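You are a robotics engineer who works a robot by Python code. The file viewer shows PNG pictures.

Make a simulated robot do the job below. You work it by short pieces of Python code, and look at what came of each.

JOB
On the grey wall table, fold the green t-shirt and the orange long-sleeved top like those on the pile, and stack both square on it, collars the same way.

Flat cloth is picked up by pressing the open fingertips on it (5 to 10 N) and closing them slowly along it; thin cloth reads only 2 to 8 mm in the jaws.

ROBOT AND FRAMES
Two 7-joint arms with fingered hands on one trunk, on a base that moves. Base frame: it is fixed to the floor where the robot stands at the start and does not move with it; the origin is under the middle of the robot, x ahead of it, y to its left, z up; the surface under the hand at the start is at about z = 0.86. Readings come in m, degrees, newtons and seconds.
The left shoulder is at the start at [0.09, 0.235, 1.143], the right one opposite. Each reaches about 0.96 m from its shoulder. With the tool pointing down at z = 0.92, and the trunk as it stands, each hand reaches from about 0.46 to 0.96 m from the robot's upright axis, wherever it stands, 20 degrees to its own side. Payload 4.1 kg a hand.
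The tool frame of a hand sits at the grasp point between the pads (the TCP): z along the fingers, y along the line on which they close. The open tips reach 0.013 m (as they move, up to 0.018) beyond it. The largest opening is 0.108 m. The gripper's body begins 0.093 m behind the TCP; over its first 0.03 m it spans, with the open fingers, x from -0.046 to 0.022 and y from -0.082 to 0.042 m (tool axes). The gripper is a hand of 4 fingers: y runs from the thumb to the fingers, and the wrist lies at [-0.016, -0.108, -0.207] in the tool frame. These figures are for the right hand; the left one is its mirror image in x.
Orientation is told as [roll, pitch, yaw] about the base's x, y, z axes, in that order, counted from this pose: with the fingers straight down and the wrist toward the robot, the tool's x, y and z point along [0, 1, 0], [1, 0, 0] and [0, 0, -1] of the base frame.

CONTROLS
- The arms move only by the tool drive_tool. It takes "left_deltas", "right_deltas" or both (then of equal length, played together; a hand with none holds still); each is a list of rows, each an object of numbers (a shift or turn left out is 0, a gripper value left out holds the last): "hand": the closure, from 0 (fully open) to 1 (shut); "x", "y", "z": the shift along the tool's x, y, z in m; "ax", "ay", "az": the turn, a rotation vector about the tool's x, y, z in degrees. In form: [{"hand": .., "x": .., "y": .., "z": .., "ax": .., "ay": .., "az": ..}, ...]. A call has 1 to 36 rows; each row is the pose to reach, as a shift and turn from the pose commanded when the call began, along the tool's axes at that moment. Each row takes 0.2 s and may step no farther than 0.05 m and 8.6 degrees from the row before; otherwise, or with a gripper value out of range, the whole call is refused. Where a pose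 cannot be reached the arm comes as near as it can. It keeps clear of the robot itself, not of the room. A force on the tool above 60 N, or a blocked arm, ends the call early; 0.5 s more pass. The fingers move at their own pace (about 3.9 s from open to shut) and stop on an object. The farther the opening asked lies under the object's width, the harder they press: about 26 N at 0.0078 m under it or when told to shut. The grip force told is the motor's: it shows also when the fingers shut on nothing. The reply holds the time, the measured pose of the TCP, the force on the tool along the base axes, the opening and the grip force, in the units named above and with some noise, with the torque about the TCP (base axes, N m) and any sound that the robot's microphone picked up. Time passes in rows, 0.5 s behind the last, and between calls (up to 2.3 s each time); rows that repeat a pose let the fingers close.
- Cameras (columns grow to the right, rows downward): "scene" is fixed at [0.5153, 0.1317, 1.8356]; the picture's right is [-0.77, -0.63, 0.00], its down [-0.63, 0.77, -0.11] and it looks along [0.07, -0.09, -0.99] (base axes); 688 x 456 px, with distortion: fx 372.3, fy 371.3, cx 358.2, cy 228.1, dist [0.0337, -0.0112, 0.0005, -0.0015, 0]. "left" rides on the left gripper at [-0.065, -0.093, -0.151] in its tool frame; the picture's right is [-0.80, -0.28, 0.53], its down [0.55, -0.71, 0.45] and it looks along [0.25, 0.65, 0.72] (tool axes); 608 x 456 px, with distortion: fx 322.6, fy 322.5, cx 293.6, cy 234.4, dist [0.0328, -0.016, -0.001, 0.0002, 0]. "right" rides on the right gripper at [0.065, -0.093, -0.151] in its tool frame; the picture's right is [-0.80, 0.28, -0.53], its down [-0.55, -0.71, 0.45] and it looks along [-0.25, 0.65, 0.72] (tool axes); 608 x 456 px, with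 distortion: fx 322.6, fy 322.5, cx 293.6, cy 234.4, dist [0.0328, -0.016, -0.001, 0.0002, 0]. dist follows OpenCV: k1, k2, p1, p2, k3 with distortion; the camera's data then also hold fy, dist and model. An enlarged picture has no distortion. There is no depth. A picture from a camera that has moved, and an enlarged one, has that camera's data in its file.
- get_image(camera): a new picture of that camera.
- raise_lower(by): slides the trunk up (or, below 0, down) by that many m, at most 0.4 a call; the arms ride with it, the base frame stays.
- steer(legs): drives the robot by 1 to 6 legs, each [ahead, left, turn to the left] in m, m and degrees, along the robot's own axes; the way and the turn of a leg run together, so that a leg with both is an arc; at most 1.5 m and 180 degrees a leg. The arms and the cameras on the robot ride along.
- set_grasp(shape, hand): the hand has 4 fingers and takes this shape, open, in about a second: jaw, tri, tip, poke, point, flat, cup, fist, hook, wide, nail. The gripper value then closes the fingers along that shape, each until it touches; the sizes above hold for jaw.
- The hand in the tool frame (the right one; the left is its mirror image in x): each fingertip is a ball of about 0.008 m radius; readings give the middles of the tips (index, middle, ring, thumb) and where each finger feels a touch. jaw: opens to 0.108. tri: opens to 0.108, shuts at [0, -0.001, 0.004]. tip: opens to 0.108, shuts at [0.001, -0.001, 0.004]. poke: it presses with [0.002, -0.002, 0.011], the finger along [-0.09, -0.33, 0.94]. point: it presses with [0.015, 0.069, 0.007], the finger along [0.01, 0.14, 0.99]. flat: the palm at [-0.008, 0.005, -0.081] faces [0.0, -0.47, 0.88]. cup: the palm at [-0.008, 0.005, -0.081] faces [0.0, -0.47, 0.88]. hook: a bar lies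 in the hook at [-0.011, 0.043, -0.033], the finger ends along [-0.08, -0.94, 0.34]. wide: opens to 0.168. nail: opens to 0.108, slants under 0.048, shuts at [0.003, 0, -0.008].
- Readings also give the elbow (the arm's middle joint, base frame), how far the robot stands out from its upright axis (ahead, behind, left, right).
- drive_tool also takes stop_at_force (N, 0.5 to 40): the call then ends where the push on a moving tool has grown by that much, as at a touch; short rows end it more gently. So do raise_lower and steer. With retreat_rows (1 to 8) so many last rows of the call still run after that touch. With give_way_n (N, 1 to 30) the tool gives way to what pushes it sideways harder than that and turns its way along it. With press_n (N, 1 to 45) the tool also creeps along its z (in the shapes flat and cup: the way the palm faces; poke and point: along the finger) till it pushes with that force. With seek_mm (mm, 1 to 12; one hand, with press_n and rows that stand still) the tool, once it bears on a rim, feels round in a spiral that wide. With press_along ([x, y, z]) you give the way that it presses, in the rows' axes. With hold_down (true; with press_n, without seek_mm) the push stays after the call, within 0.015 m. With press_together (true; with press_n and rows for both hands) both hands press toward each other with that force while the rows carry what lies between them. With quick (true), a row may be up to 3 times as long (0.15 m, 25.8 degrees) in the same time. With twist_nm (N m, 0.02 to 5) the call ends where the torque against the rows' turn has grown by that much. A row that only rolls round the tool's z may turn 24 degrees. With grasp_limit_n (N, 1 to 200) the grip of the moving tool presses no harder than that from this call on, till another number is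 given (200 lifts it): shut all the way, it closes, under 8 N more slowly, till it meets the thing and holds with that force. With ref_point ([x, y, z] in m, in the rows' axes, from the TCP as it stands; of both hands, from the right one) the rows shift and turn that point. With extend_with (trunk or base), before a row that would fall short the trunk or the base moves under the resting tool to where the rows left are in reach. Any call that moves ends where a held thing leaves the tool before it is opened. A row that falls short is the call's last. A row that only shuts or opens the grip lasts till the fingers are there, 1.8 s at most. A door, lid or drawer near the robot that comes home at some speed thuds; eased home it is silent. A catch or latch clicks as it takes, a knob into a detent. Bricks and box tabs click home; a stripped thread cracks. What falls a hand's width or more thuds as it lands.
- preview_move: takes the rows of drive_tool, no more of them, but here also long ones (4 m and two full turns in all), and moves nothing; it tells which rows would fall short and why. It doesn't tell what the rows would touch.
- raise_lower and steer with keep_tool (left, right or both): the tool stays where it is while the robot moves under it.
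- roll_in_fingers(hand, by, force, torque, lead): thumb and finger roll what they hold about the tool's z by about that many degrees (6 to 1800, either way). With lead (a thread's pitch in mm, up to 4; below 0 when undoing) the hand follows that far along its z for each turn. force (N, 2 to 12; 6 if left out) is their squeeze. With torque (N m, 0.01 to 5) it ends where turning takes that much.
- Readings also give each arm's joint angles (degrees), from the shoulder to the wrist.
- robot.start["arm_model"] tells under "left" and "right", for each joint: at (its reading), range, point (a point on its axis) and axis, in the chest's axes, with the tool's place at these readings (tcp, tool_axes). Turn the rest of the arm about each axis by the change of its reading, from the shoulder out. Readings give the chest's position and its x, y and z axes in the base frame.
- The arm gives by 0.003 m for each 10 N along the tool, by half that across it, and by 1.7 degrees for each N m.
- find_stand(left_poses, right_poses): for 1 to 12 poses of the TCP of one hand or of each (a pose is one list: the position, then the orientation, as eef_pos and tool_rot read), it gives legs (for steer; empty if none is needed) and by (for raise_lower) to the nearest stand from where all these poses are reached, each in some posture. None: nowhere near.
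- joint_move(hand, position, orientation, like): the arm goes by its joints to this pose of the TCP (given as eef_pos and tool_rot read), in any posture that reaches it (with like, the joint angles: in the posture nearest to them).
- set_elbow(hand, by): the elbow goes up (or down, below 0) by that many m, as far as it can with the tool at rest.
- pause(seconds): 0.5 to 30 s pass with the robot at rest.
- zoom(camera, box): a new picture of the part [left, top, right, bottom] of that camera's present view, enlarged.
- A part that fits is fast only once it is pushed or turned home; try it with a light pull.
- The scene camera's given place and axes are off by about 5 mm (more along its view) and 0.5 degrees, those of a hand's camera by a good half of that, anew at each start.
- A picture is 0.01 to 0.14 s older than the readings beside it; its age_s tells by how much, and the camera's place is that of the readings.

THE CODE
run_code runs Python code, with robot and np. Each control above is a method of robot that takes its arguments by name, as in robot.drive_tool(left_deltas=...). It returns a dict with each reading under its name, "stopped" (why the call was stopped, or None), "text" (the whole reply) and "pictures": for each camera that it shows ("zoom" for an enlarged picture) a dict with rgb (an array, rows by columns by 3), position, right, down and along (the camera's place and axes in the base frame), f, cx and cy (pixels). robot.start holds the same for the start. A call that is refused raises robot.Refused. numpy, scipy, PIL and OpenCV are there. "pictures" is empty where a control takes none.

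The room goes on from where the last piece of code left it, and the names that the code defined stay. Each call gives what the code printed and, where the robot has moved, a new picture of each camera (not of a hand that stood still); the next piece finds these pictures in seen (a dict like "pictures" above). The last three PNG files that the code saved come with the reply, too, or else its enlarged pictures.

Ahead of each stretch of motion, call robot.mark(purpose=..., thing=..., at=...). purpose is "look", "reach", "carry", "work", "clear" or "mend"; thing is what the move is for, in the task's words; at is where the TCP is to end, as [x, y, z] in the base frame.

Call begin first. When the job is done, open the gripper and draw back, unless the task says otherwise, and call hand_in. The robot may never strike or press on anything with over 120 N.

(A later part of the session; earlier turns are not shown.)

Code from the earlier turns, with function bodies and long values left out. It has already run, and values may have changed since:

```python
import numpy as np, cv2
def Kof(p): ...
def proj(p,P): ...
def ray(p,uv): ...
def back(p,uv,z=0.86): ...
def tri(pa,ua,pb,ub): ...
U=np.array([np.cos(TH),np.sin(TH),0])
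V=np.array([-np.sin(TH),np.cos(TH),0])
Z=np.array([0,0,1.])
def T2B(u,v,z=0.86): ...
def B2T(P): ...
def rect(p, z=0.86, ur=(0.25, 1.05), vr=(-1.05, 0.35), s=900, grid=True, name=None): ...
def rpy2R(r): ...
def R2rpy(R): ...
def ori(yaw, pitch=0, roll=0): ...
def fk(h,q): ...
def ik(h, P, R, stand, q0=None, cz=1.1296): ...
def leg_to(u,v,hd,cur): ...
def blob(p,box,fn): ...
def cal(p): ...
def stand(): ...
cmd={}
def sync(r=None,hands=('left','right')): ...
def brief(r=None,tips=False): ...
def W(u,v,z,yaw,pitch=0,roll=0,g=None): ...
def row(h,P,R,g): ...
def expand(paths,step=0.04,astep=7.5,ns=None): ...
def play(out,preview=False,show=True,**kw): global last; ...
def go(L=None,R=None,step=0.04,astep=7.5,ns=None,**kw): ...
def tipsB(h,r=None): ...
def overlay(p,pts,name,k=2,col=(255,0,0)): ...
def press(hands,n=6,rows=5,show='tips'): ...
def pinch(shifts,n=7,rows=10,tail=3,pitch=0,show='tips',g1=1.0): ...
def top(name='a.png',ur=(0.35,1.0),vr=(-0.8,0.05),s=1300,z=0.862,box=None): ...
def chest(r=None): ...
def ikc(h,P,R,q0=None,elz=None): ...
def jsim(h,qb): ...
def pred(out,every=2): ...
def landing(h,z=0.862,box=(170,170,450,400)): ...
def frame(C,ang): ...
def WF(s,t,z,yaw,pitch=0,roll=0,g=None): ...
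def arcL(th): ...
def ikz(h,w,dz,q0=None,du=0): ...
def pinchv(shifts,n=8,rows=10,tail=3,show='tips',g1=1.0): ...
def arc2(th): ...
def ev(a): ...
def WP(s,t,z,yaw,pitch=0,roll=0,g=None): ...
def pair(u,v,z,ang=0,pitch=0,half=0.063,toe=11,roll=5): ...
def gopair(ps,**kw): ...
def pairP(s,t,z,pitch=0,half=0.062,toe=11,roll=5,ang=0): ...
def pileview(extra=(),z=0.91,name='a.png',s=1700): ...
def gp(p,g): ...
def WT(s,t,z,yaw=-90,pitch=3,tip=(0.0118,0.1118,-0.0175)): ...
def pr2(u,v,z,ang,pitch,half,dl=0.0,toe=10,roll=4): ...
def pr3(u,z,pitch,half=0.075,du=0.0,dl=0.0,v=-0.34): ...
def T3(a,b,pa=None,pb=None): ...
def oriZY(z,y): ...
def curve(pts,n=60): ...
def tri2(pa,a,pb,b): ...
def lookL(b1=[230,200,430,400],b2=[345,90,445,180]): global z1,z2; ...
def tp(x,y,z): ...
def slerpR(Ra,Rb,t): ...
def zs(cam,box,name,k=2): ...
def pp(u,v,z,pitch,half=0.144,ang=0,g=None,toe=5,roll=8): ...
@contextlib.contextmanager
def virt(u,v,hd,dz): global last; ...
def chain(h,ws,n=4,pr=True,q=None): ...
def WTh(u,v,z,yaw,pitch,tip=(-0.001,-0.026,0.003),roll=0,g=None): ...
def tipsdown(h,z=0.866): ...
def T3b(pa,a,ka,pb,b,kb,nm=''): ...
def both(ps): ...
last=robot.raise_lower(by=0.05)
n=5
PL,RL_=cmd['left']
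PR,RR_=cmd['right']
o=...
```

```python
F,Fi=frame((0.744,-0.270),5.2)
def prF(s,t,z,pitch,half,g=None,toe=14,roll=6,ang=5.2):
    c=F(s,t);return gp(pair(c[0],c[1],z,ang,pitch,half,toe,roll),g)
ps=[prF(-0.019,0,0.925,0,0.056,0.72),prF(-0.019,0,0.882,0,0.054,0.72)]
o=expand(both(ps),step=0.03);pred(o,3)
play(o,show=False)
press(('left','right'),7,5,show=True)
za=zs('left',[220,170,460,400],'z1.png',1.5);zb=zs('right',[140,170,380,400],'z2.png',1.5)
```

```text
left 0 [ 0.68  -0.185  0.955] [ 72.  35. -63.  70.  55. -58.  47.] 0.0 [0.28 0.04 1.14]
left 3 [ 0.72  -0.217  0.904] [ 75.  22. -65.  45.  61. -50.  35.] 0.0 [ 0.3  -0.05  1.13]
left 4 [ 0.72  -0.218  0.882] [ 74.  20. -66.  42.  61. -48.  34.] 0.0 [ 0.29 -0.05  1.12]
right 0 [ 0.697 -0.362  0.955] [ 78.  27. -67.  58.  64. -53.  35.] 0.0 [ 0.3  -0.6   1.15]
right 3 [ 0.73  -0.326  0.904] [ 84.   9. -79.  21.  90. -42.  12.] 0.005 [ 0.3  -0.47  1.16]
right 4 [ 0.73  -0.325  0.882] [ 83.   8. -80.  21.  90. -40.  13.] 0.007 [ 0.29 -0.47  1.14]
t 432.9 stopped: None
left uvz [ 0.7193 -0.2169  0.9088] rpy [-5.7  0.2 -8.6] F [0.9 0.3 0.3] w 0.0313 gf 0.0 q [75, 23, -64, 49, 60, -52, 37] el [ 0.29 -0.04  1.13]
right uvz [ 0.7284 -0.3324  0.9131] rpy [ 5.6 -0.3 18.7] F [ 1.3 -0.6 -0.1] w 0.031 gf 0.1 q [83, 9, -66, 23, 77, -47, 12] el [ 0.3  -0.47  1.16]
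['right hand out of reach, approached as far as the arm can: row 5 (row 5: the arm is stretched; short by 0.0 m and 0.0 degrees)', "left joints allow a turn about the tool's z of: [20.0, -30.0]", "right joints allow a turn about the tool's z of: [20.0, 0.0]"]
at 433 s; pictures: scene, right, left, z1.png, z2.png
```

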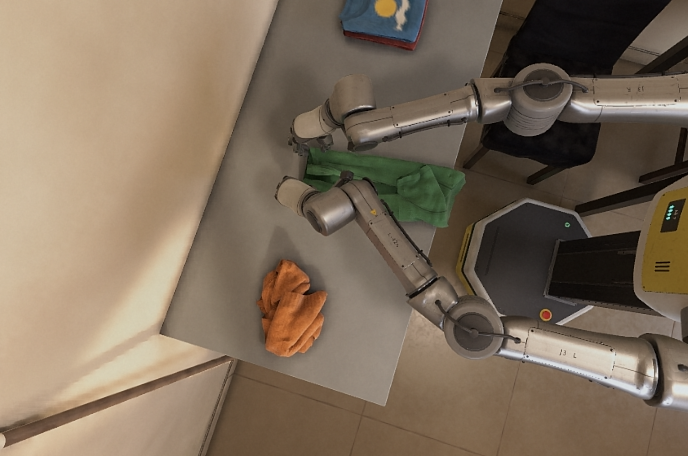

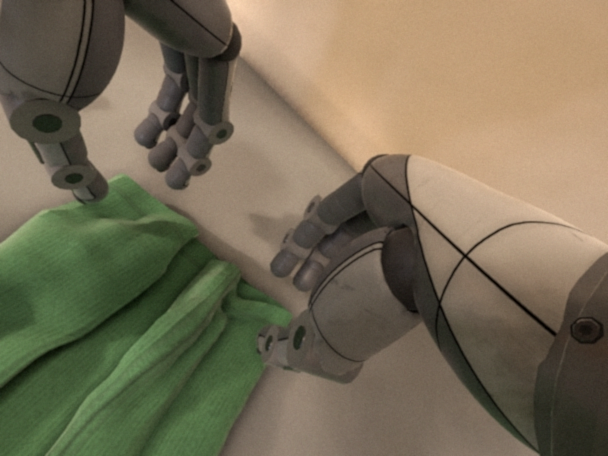

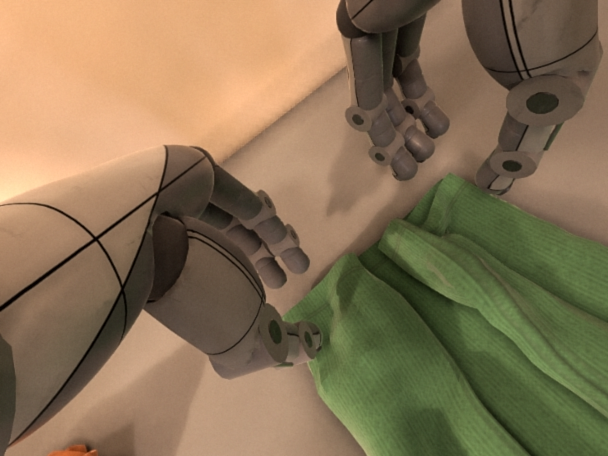

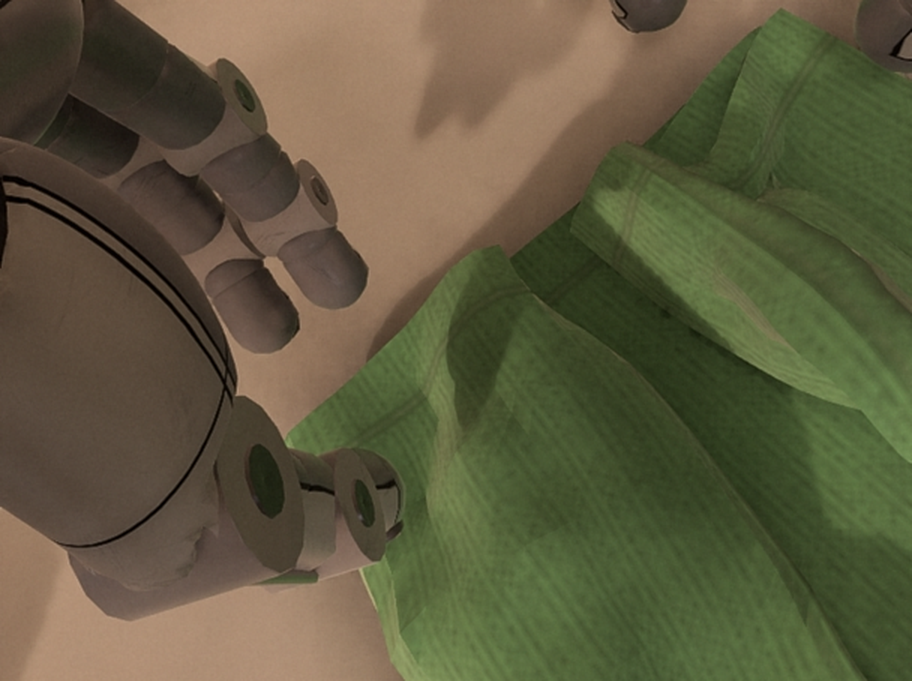

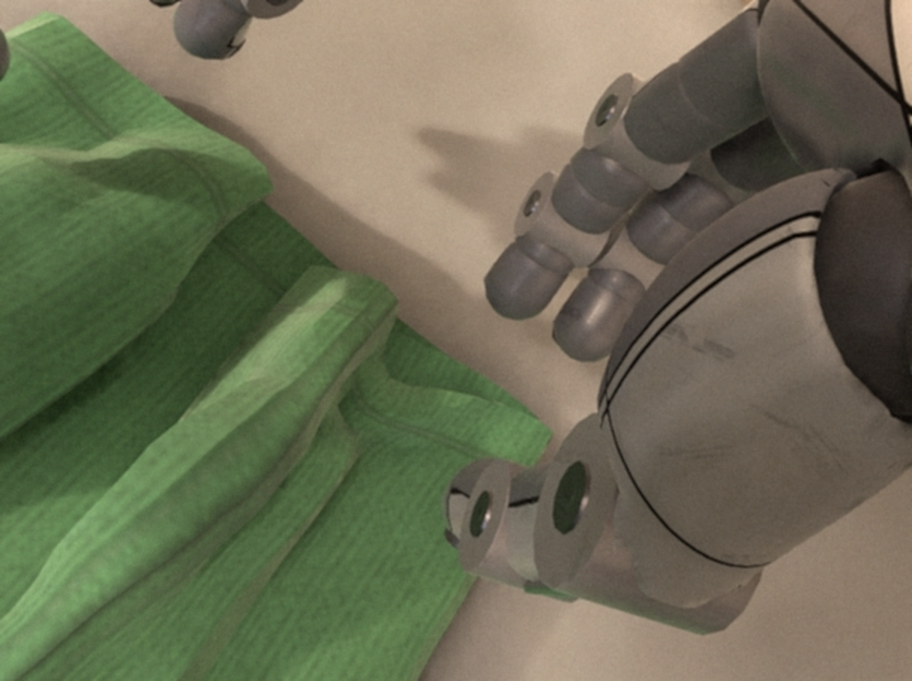

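```python
last=robot.steer(legs=[leg_to(-0.138,-0.285,1,last['robot x, y, heading'])],keep_tool='both');sync();print(stand())
ps=[prF(-0.019,0,0.882,0,0.054,0.72)]
o=expand(both(ps),step=0.02);pred(o,3)
play(o,show=False)
press(('left','right'),7,5,show=True)
za=zs('left',[220,170,460,400],'z1.png',1.5);zb=zs('right',[140,170,380,400],'z2.png',1.5)
```

```text
(np.float64(-0.13999611091345696), np.float64(-0.2819239062745603), np.float64(1.2000000000000028))
left 0 [ 0.719 -0.218  0.895] [ 72.  23. -65.  57.  53. -54.  45.] 0.0 [0.32 0.   1.11]
left 1 [ 0.72  -0.218  0.882] [ 71.  22. -65.  55.  53. -52.  45.] 0.0 [ 0.32 -0.    1.1 ]
right 0 [ 0.727 -0.33   0.898] [ 73.  24. -66.  54.  63. -50.  31.] 0.0 [ 0.33 -0.56  1.12]
right 1 [ 0.73  -0.325  0.882] [ 73.  22. -66.  50.  64. -48.  29.] 0.0 [ 0.33 -0.54  1.11]
t 437.8 stopped: None
left uvz [ 0.7204 -0.2181  0.8741] rpy [-6.1  0.  -8.7] F [-1.2  0.3  3.2] w 0.0314 gf 0.0 q [70, 22, -65, 56, 52, -52, 45] el [ 0.31 -0.    1.1 ]
right uvz [ 0.7291 -0.3239  0.8754] rpy [ 5.9  0.1 19.1] F [ 0.1 -1.1  5.6] w 0.0314 gf 0.0 q [72, 22, -66, 51, 63, -48, 30] el [ 0.33 -0.54  1.11]
["left joints allow a turn about the tool's z of: [30.0, -30.0]", "right joints allow a turn about the tool's z of: [30.0, -20.0]"]
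at 438 s; pictures: scene, right, left, z1.png, z2.png
```

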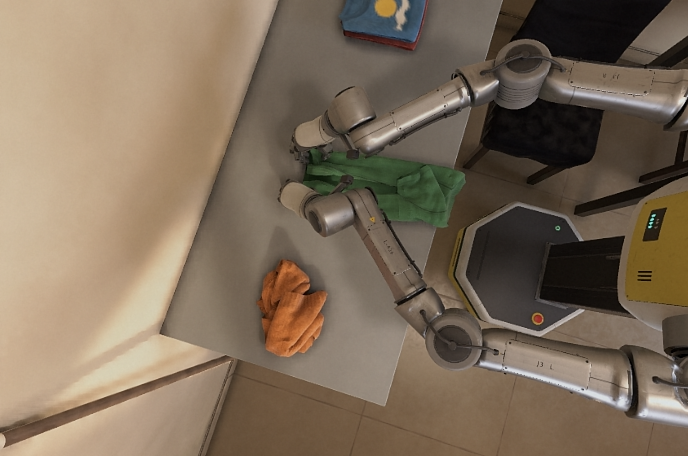

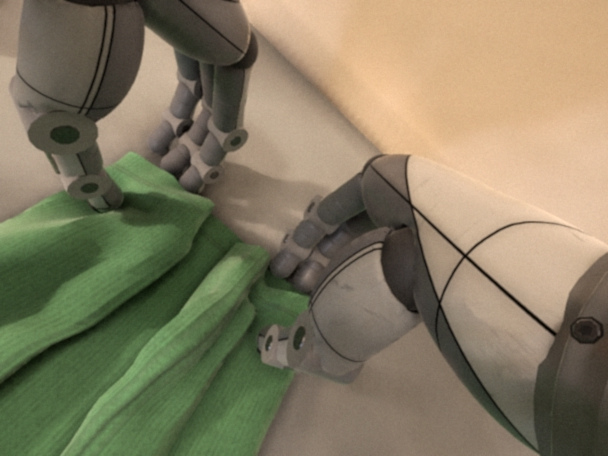

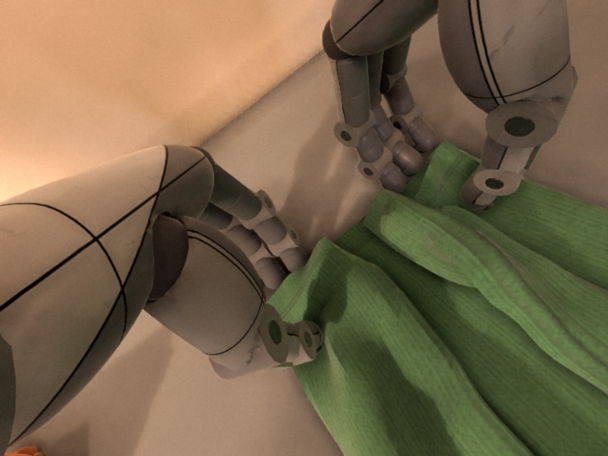

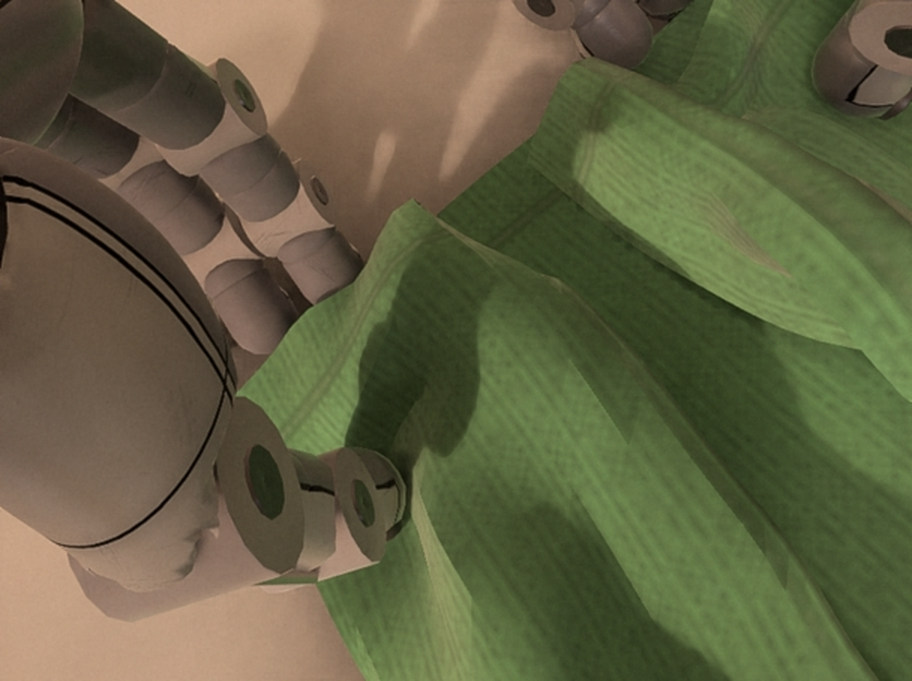

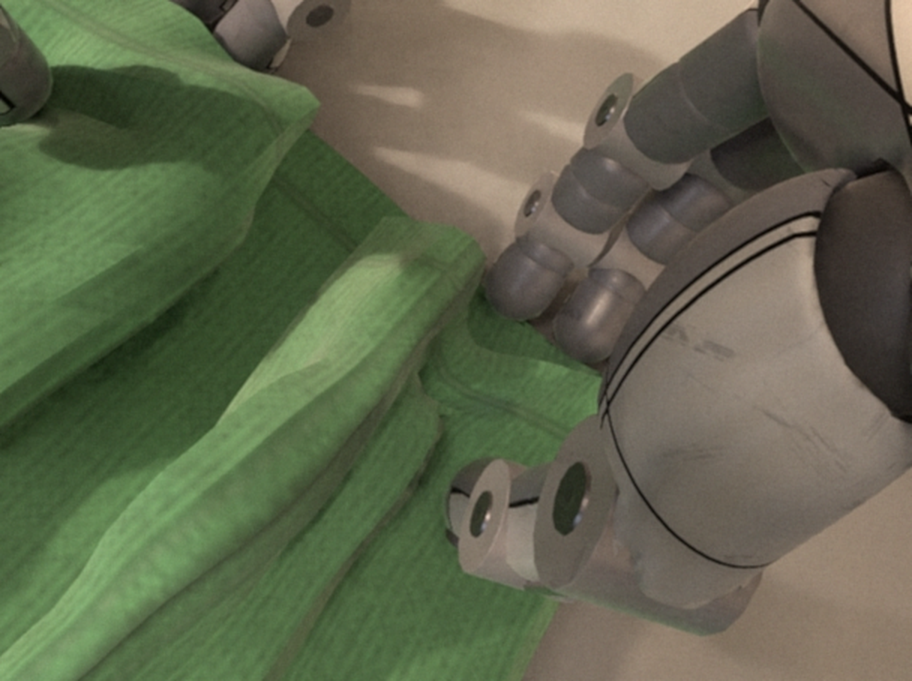

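```python
robot.mark(purpose='work',thing='green t-shirt',at=cmd['left'][0].tolist())
pinch({'left':-0.015,'right':-0.015},n=8,rows=9)
PL,RL_=cmd['left'];PR,RR_=cmd['right']
o=expand({'left':[(PL+0.02*Z+0.004*U,RL_,None),(PL+0.05*Z,RL_,None)],'right':[(PR+0.02*Z+0.004*U,RR_,None),(PR+0.05*Z,RR_,None)]},step=0.015)
play(o)
za=zs('left',[220,100,560,400],'z1.png',1.7);zb=zs('right',[40,100,380,400],'z2.png',1.7)
```

```text
t 440.7 stopped: None
left uvz [ 0.7055 -0.2185  0.8723] rpy [-6.2 -0.6 -9. ] F [-0.9  1.   8.5] w 0.0035 gf 25.9 q [68, 24, -65, 62, 49, -53, 48] el [0.31 0.02 1.09]
   tips [[-0.0096, 0.011, 0.0051], [0.011, 0.006, 0.0012], [0.0271, 0.0037, -0.0002], [-0.0032, 0.0, -0.0003]] {'left_touch': [[-0.0048, 0.013, 0.012], None, None, None]}
right uvz [ 0.7146 -0.3283  0.8734] rpy [ 6.  -0.4 19. ] F [2.7 1.9 7.7] w 0.0066 gf 25.9 q [70, 25, -66, 58, 59, -49, 34] el [ 0.32 -0.57  1.1 ]
   tips [[0.0121, 0.0087, 0.0025], [-0.0107, 0.012, 0.0037], [-0.0273, 0.0059, -0.0004], [0.0023, -0.003, -0.0001]] {'right_touch': [None, [-0.0148, 0.0084, 0.0128], None, None]}
["left joints allow a turn about the tool's z of: [40.0, -40.0]", "right joints allow a turn about the tool's z of: [30.0, -20.0]"]
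t 442.3 stopped: None
left uvz [ 0.7059 -0.2165  0.9173] rpy [-6.  -0.2 -8.8] F [-0.4  0.1 -3.4] w 0.0012 gf 11.4 q [71, 27, -62, 66, 51, -58, 48] el [0.31 0.03 1.11]
right uvz [ 0.7143 -0.3284  0.919 ] rpy [ 6.  0. 19.] F [ 1.7 -0.7 -0.6] w 0.0037 gf 11.7 q [73, 28, -64, 62, 60, -54, 36] el [ 0.33 -0.58  1.12]
["left joints allow a turn about the tool's z of: [50.0, -40.0]", "right joints allow a turn about the tool's z of: [30.0, -30.0]"]
at 442 s; pictures: scene, right, left, z1.png, z2.png
```

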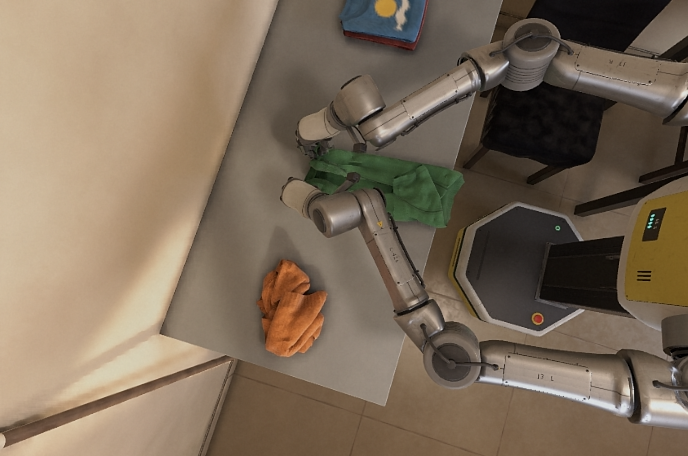

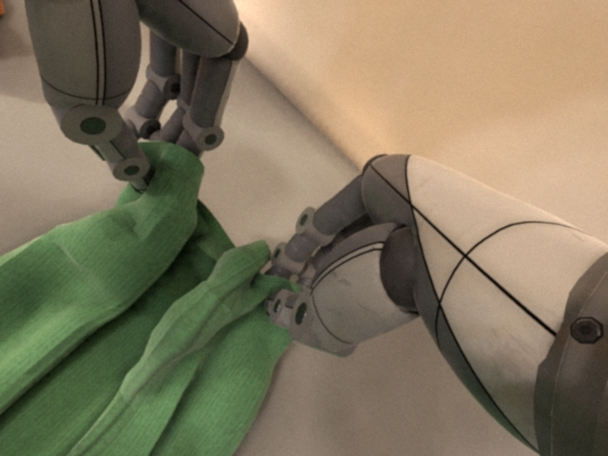

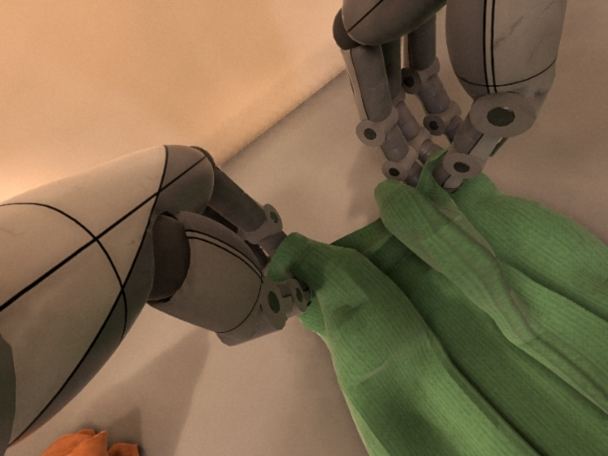

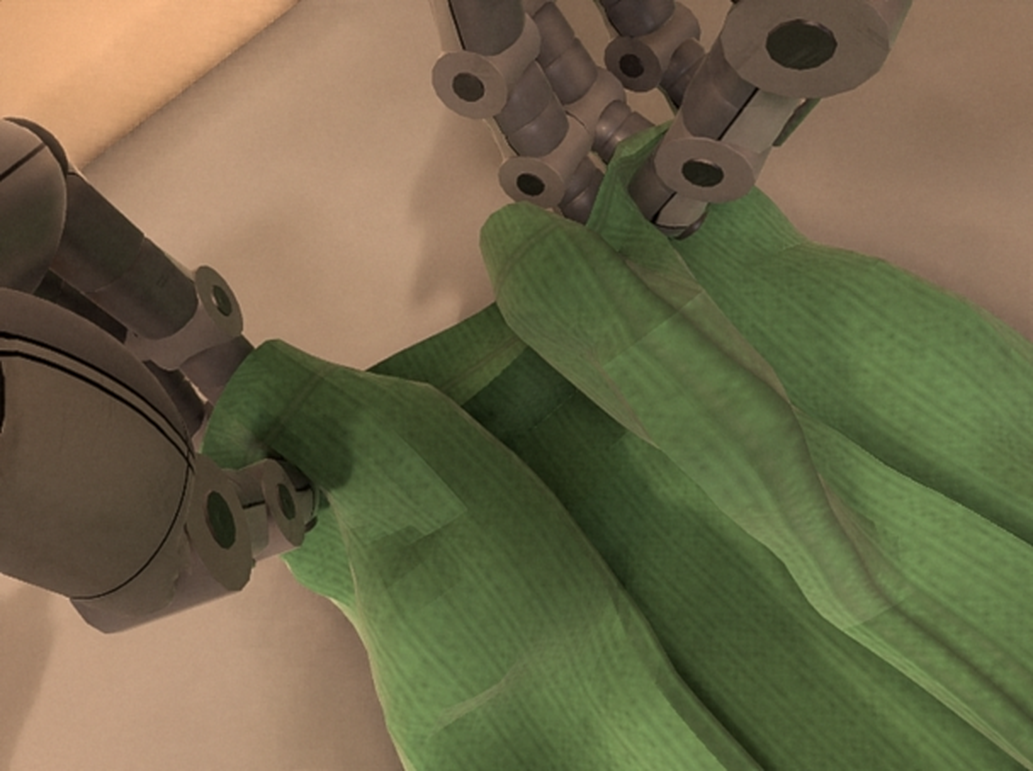

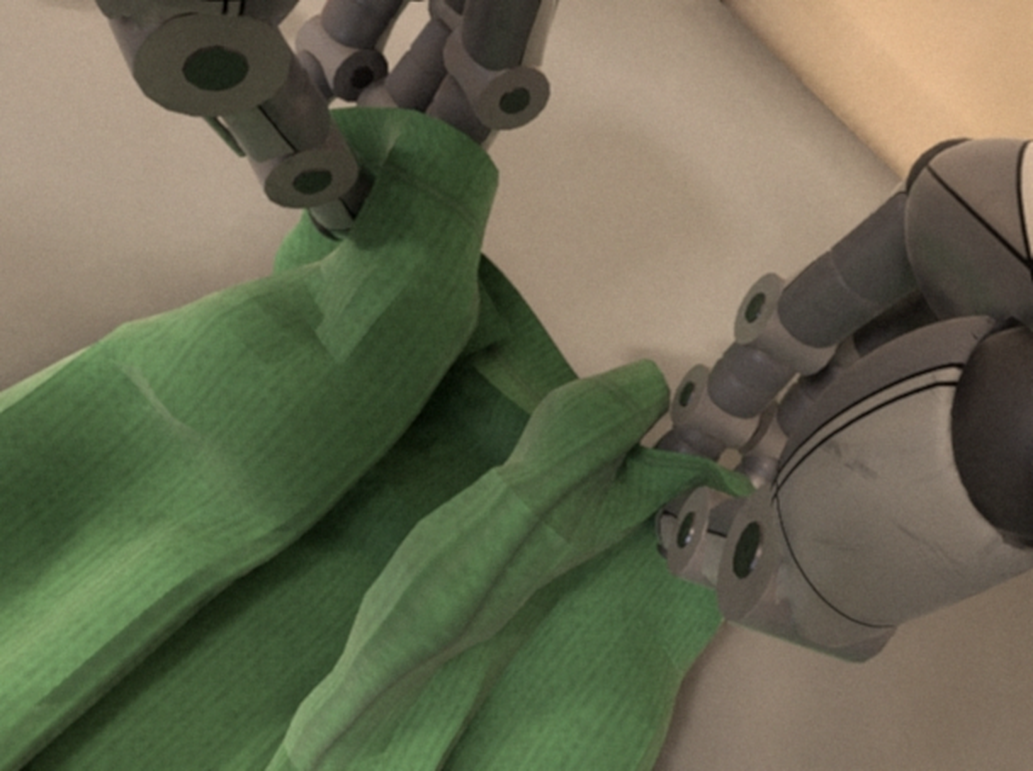

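```python
Cb=curve(np.array([(487,258),(520,298),(575,372)])/1.7,100)
for a in [(375,368),(430,338),(495,305)]:
    res=[tri2(za,np.array(a)/1.7,zb,b) for b in Cb];i=int(np.argmin([r[1] for r in res]));print(a,(Cb[i]*1.7).round(0),B2T(res[i][0]).round(3),round(res[i][1],4))
zc=zs('scene',[275,130,365,220],'z3.png',2)
za=zs('left',[370,120,520,250],'z1.png',1.7);zb=zs('right',[90,110,240,250],'z2.png',1.7)
brief(robot.get_image(camera='left'))
```

```text
(375, 368) [487. 258.] [[ 0.716 -0.253  0.925]] 0.0025
(430, 338) [492. 264.] [[ 0.698 -0.264  0.948]] 0.0
(495, 305) [547. 335.] [[ 0.702 -0.278  0.938]] 0.0
Traceback (most recent call last):
  File "code169", line 6, in <module>
    brief(robot.get_image(camera='left'))
    ~~~~~^^^^^^^^^^^^^^^^^^^^^^^^^^^^^^^^
  File "code9", line 9, in brief
    print('t',r['time_s'],'stopped:',r['stopped'])
              ~^^^^^^^^^^
KeyError: 'time_s'
at 442 s; pictures: z3.png, z1.png, z2.png
```

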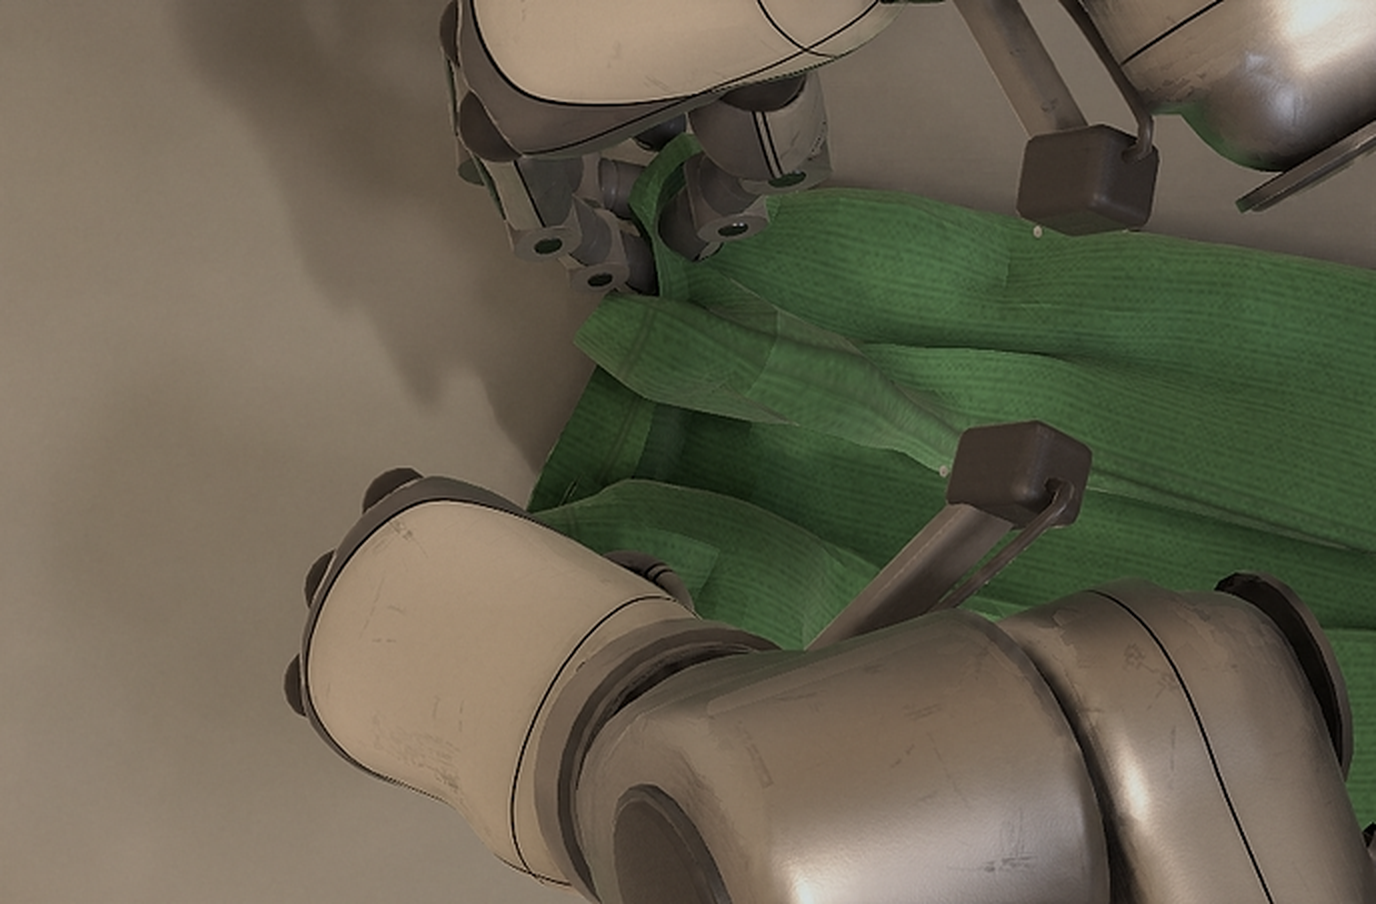

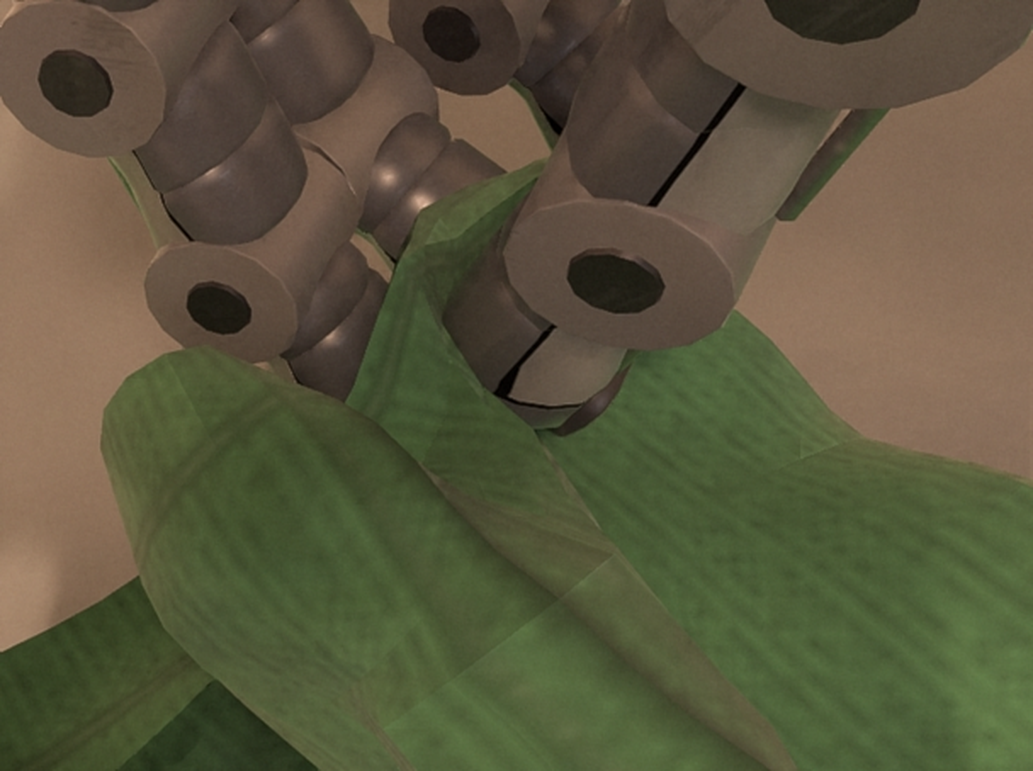

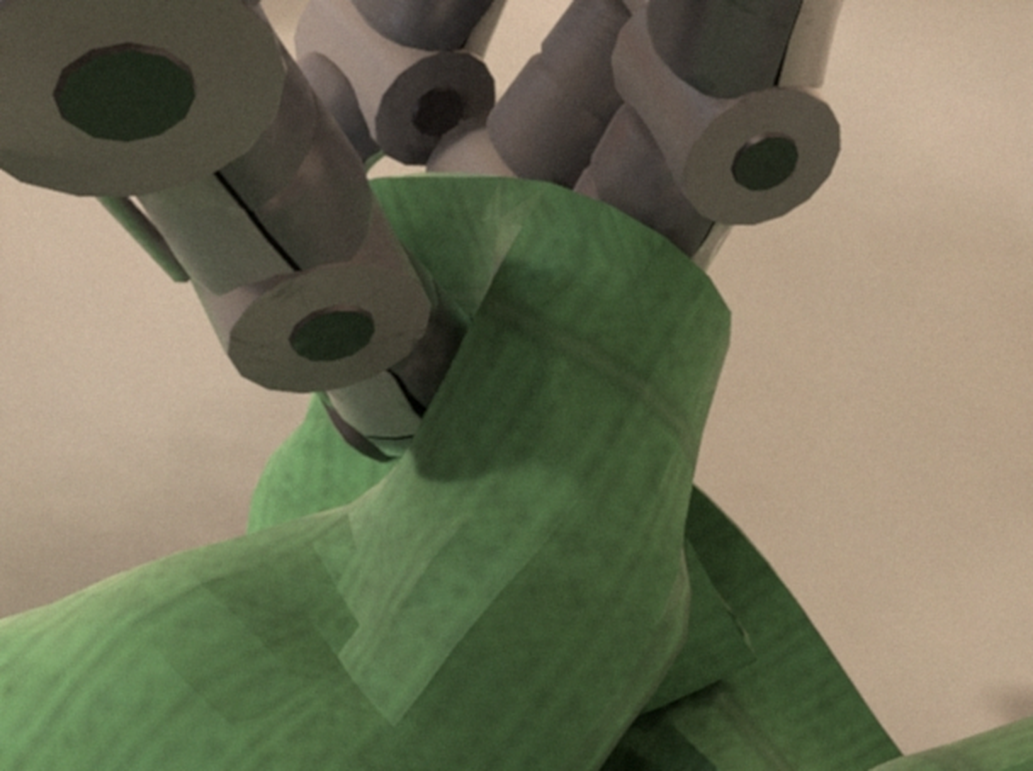

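```python
Cs=curve(np.array([(625,320),(600,365),(565,435),(530,505),(505,555)])/2,100)
for a in [(2,652),(70,615),(138,578)]:
    res=[tri2(za,np.array(a)/1.7,cal(zc),b) for b in Cs];i=int(np.argmin([r[1] for r in res]));print(a,(Cs[i]*2).round(0),B2T(res[i][0]).round(3),round(res[i][1],4))
for a in [(700,490),(800,610),(900,750)]:
    res=[tri2(zb,np.array(a)/1.7,cal(zc),b) for b in Cs];i=int(np.argmin([r[1] for r in res]));print(a,(Cs[i]*2).round(0),B2T(res[i][0]).round(3),round(res[i][1],4))
```

```text
(2, 652) [574. 417.] [[ 0.725 -0.269  0.911]] 0.0003
(70, 615) [588. 388.] [[ 0.724 -0.277  0.911]] 0.0002
(138, 578) [602. 362.] [[ 0.723 -0.285  0.911]] 0.0
(700, 490) [523. 519.] [[ 0.731 -0.242  0.901]] 0.0001
(800, 610) [559. 448.] [[ 0.728 -0.262  0.903]] 0.0
(900, 750) [592. 381.] [[ 0.726 -0.282  0.9  ]] 0.0002
at 442 s; pictures: none, as the robot has not moved
```

```python
def P2(u,v,z,ang,pitch,half=0.056,g=None,toe=14,roll=6): return gp(pair(u,v,z,ang,pitch,half,toe,roll),g)
ps=[P2(0.685,-0.275,0.965,5,-4),P2(0.625,-0.282,1.015,4.5,-2),P2(0.545,-0.292,1.038,4,8),P2(0.465,-0.303,1.018,3,22),P2(0.405,-0.311,0.968,2,36),P2(0.375,-0.315,0.925,1.5,46),P2(0.364,-0.317,0.903,1,50)]
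o=expand(both(ps),step=0.03);pred(o,3);play(o,preview=True)
```

```text
left 0 [ 0.693 -0.219  0.944] [ 73.  28. -62.  68.  54. -63.  48.] 0.0 [0.32 0.03 1.12]
left 3 [ 0.64  -0.224  0.998] [ 73.  34. -59.  84.  55. -72.  56.] 0.0 [0.31 0.07 1.14]
left 6 [ 0.568 -0.233  1.03 ] [ 68.  40. -57. 107.  45. -78.  68.] 0.0 [0.29 0.11 1.13]
left 9 [ 0.488 -0.243  1.025] [ 59.  42. -60. 127.  23. -83.  78.] 0.0 [0.26 0.14 1.08]
left 12 [ 0.423 -0.252  0.985] [ 47.  40. -70. 135.  -9. -83.  82.] 0.0 [0.22 0.15 1.01]
left 15 [ 0.374 -0.259  0.925] [ 35.  39. -81. 128. -44. -76.  92.] 0.0 [0.15 0.16 0.95]
left 16 [ 0.363 -0.261  0.903] [ 33.  39. -84. 124. -53. -73.  97.] 0.0 [0.14 0.16 0.94]
right 0 [ 0.702 -0.33   0.944] [ 74.  29. -63.  64.  63. -58.  36.] 0.0 [ 0.33 -0.58  1.14]
right 3 [ 0.65  -0.335  0.998] [ 74.  37. -61.  83.  62. -67.  45.] 0.0 [ 0.32 -0.63  1.16]
right 6 [ 0.576 -0.345  1.03 ] [ 68.  46. -58. 107.  51. -70.  59.] 0.0 [ 0.29 -0.7   1.14]
right 9 [ 0.495 -0.355  1.025] [ 55.  51. -55. 129.  28. -73.  71.] 0.0 [ 0.24 -0.75  1.09]
right 12 [ 0.427 -0.364  0.985] [ 37.  50. -59. 138.  -5. -71.  75.] 0.0 [ 0.17 -0.77  1.  ]
right 15 [ 0.376 -0.371  0.925] [ 18.  48. -63. 132. -44. -56.  87.] 0.0 [ 0.07 -0.78  0.94]
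right 16 [ 0.365 -0.373  0.903] [ 13.  47. -62. 127. -56. -52.  94.] 0.0 [ 0.04 -0.78  0.92]
17 rows; every row is in reach
left fingertips at the last pose, as now bent (base frame): [[0.446, -0.11, 0.905], [0.44, -0.092, 0.902], [0.435, -0.075, 0.901], [0.436, -0.105, 0.901]]
right fingertips at the last pose, as now bent (base frame): [[0.481, -0.194, 0.906], [0.495, -0.208, 0.904], [0.5, -0.226, 0.902], [0.478, -0.206, 0.898]]
at 442 s; pictures: scene
```

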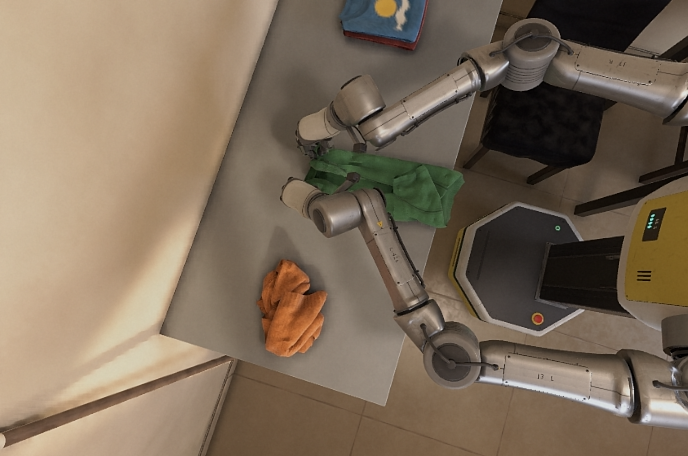

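```python
o=expand(both(ps[:6]),step=0.03)
robot.mark(purpose='work',thing='green t-shirt',at=ps[-1][0][0].tolist())
play(o)
za=zs('left',[220,100,608,456],'z1.png',1.5);zb=zs('right',[0,100,380,456],'z2.png',1.5)
top('a.png',ur=(0.26,0.66),vr=(-0.55,-0.10),s=2000,z=0.875)
```

```text
t 446.1 stopped: None
left uvz [ 0.3747 -0.2586  0.9221] rpy [ -5.5 -45.5 -12.7] F [-0.4  1.9  1.1] w 0.0 gf 11.8 q [37, 40, -83, 128, -43, -77, 93] el [0.16 0.16 0.95]
right uvz [ 0.3761 -0.3723  0.922 ] rpy [  6.2 -45.7  15.4] F [ 2.2 -0.9  2.6] w 0.0004 gf 11.6 q [19, 49, -65, 132, -45, -58, 89] el [ 0.07 -0.78  0.94]
["left joints allow a turn about the tool's z of: [190.0, -90.0]", "right joints allow a turn about the tool's z of: [70.0, -210.0]"]
at 447 s; pictures: scene, right, left, z1.png, z2.png, a.png
```

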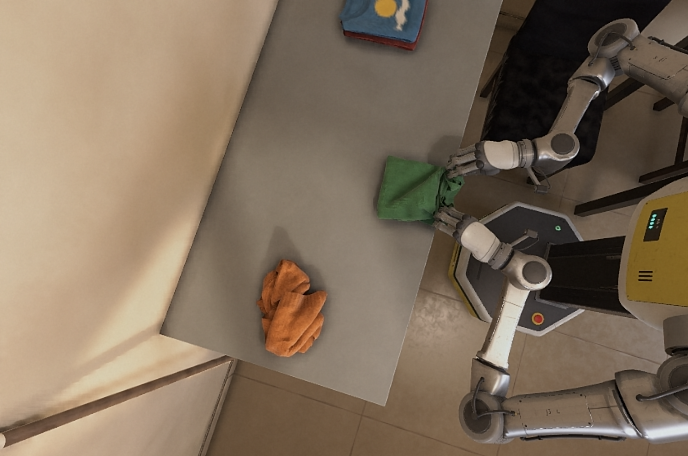

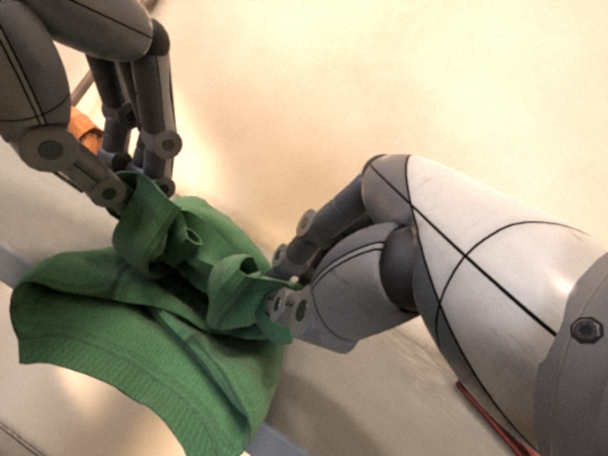

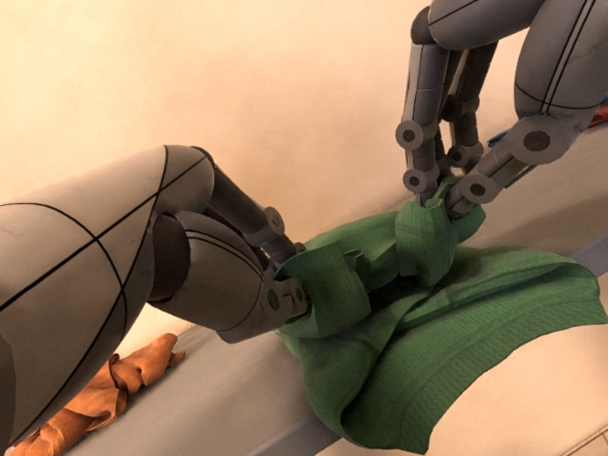

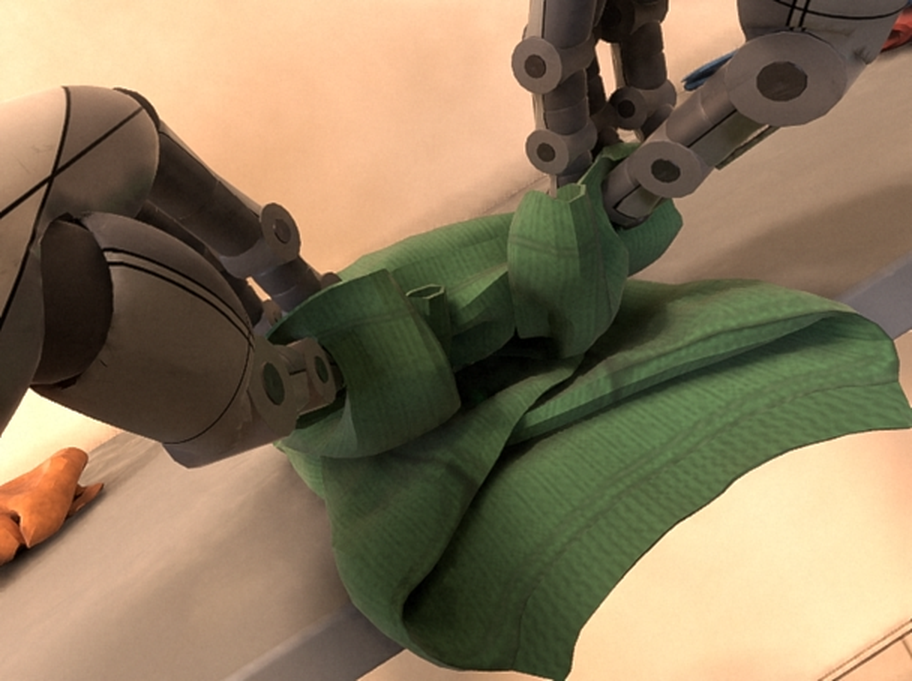

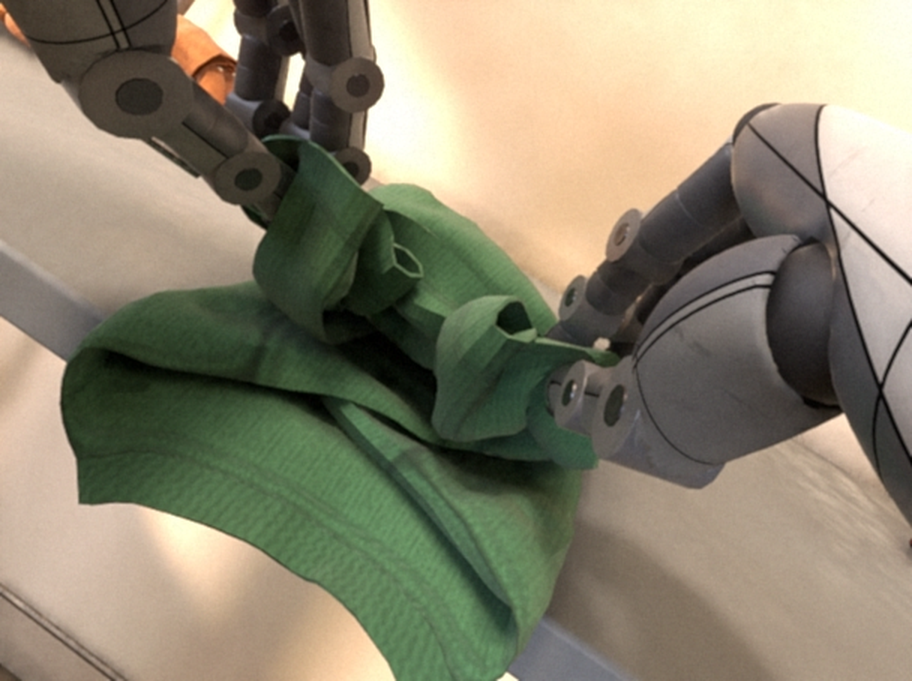

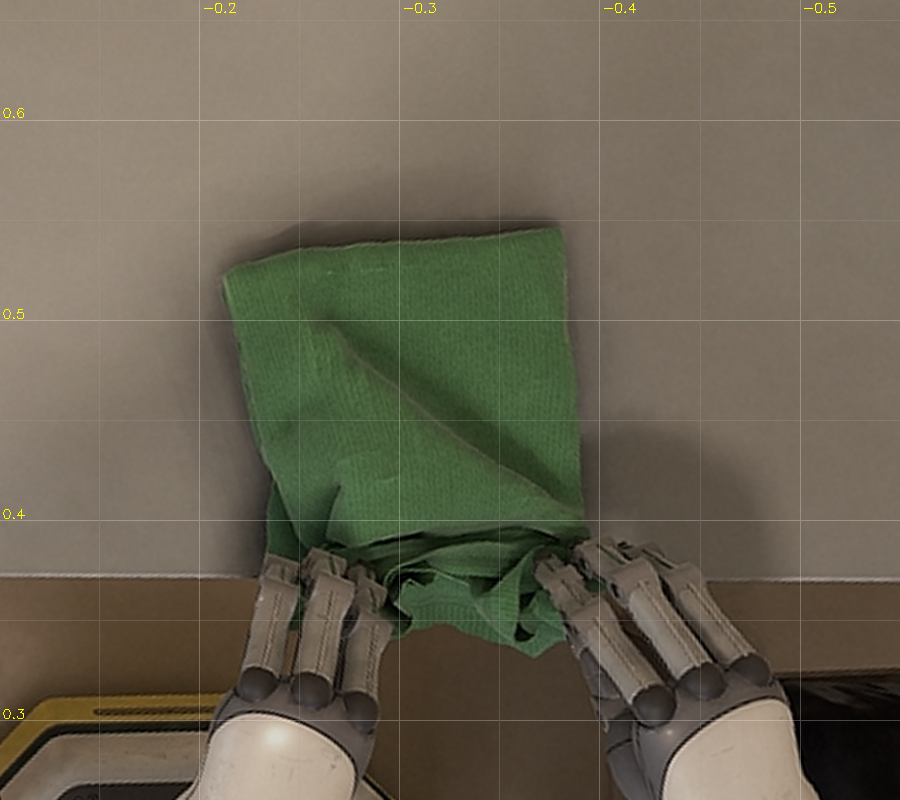

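```python
ps=[P2(0.358,-0.317,0.910,1,53,0.057),P2(0.342,-0.318,0.897,1,60,0.058)]
o=expand(both(ps),step=0.012);pred(o,3)
play(o)
za=zs('left',[220,100,608,456],'z1.png',1.5);zb=zs('right',[0,100,380,456],'z2.png',1.5)
top('a.png',ur=(0.26,0.66),vr=(-0.55,-0.10),s=2000,z=0.875)
```

```text
left 0 [ 0.365 -0.26   0.918] [ 35.  40. -84. 126. -50. -75.  97.] 0.0 [0.15 0.16 0.95]
left 3 [ 0.341 -0.26   0.897] [ 32.  39. -89. 118. -69. -76. 106.] 0.0 [0.13 0.16 0.93]
right 0 [ 0.368 -0.372  0.918] [ 16.  49. -64. 129. -53. -55.  93.] 0.0 [ 0.05 -0.78  0.94]
right 3 [ 0.343 -0.376  0.897] [ 13.  49. -67. 122. -77. -55. 111.] 0.0 [ 0.03 -0.79  0.93]
t 448.8 stopped: None
left uvz [ 0.3417 -0.2595  0.8941] rpy [ -5.5 -59.4 -13.2] F [-0.8  3.1  2.7] w 0.0 gf 11.5 q [30, 39, -87, 119, -69, -74, 105] el [0.12 0.16 0.92]
right uvz [ 0.3424 -0.3776  0.8942] rpy [  6.2 -59.5  15.1] F [ 2.4 -1.   2.8] w 0.0 gf 11.9 q [8, 48, -62, 122, -78, -50, 110] el [ 0.01 -0.78  0.92]
["left joints allow a turn about the tool's z of: [190.0, -110.0]", "right joints allow a turn about the tool's z of: [110.0, -190.0]"]
at 449 s; pictures: scene, right, left, z1.png, z2.png, a.png
```

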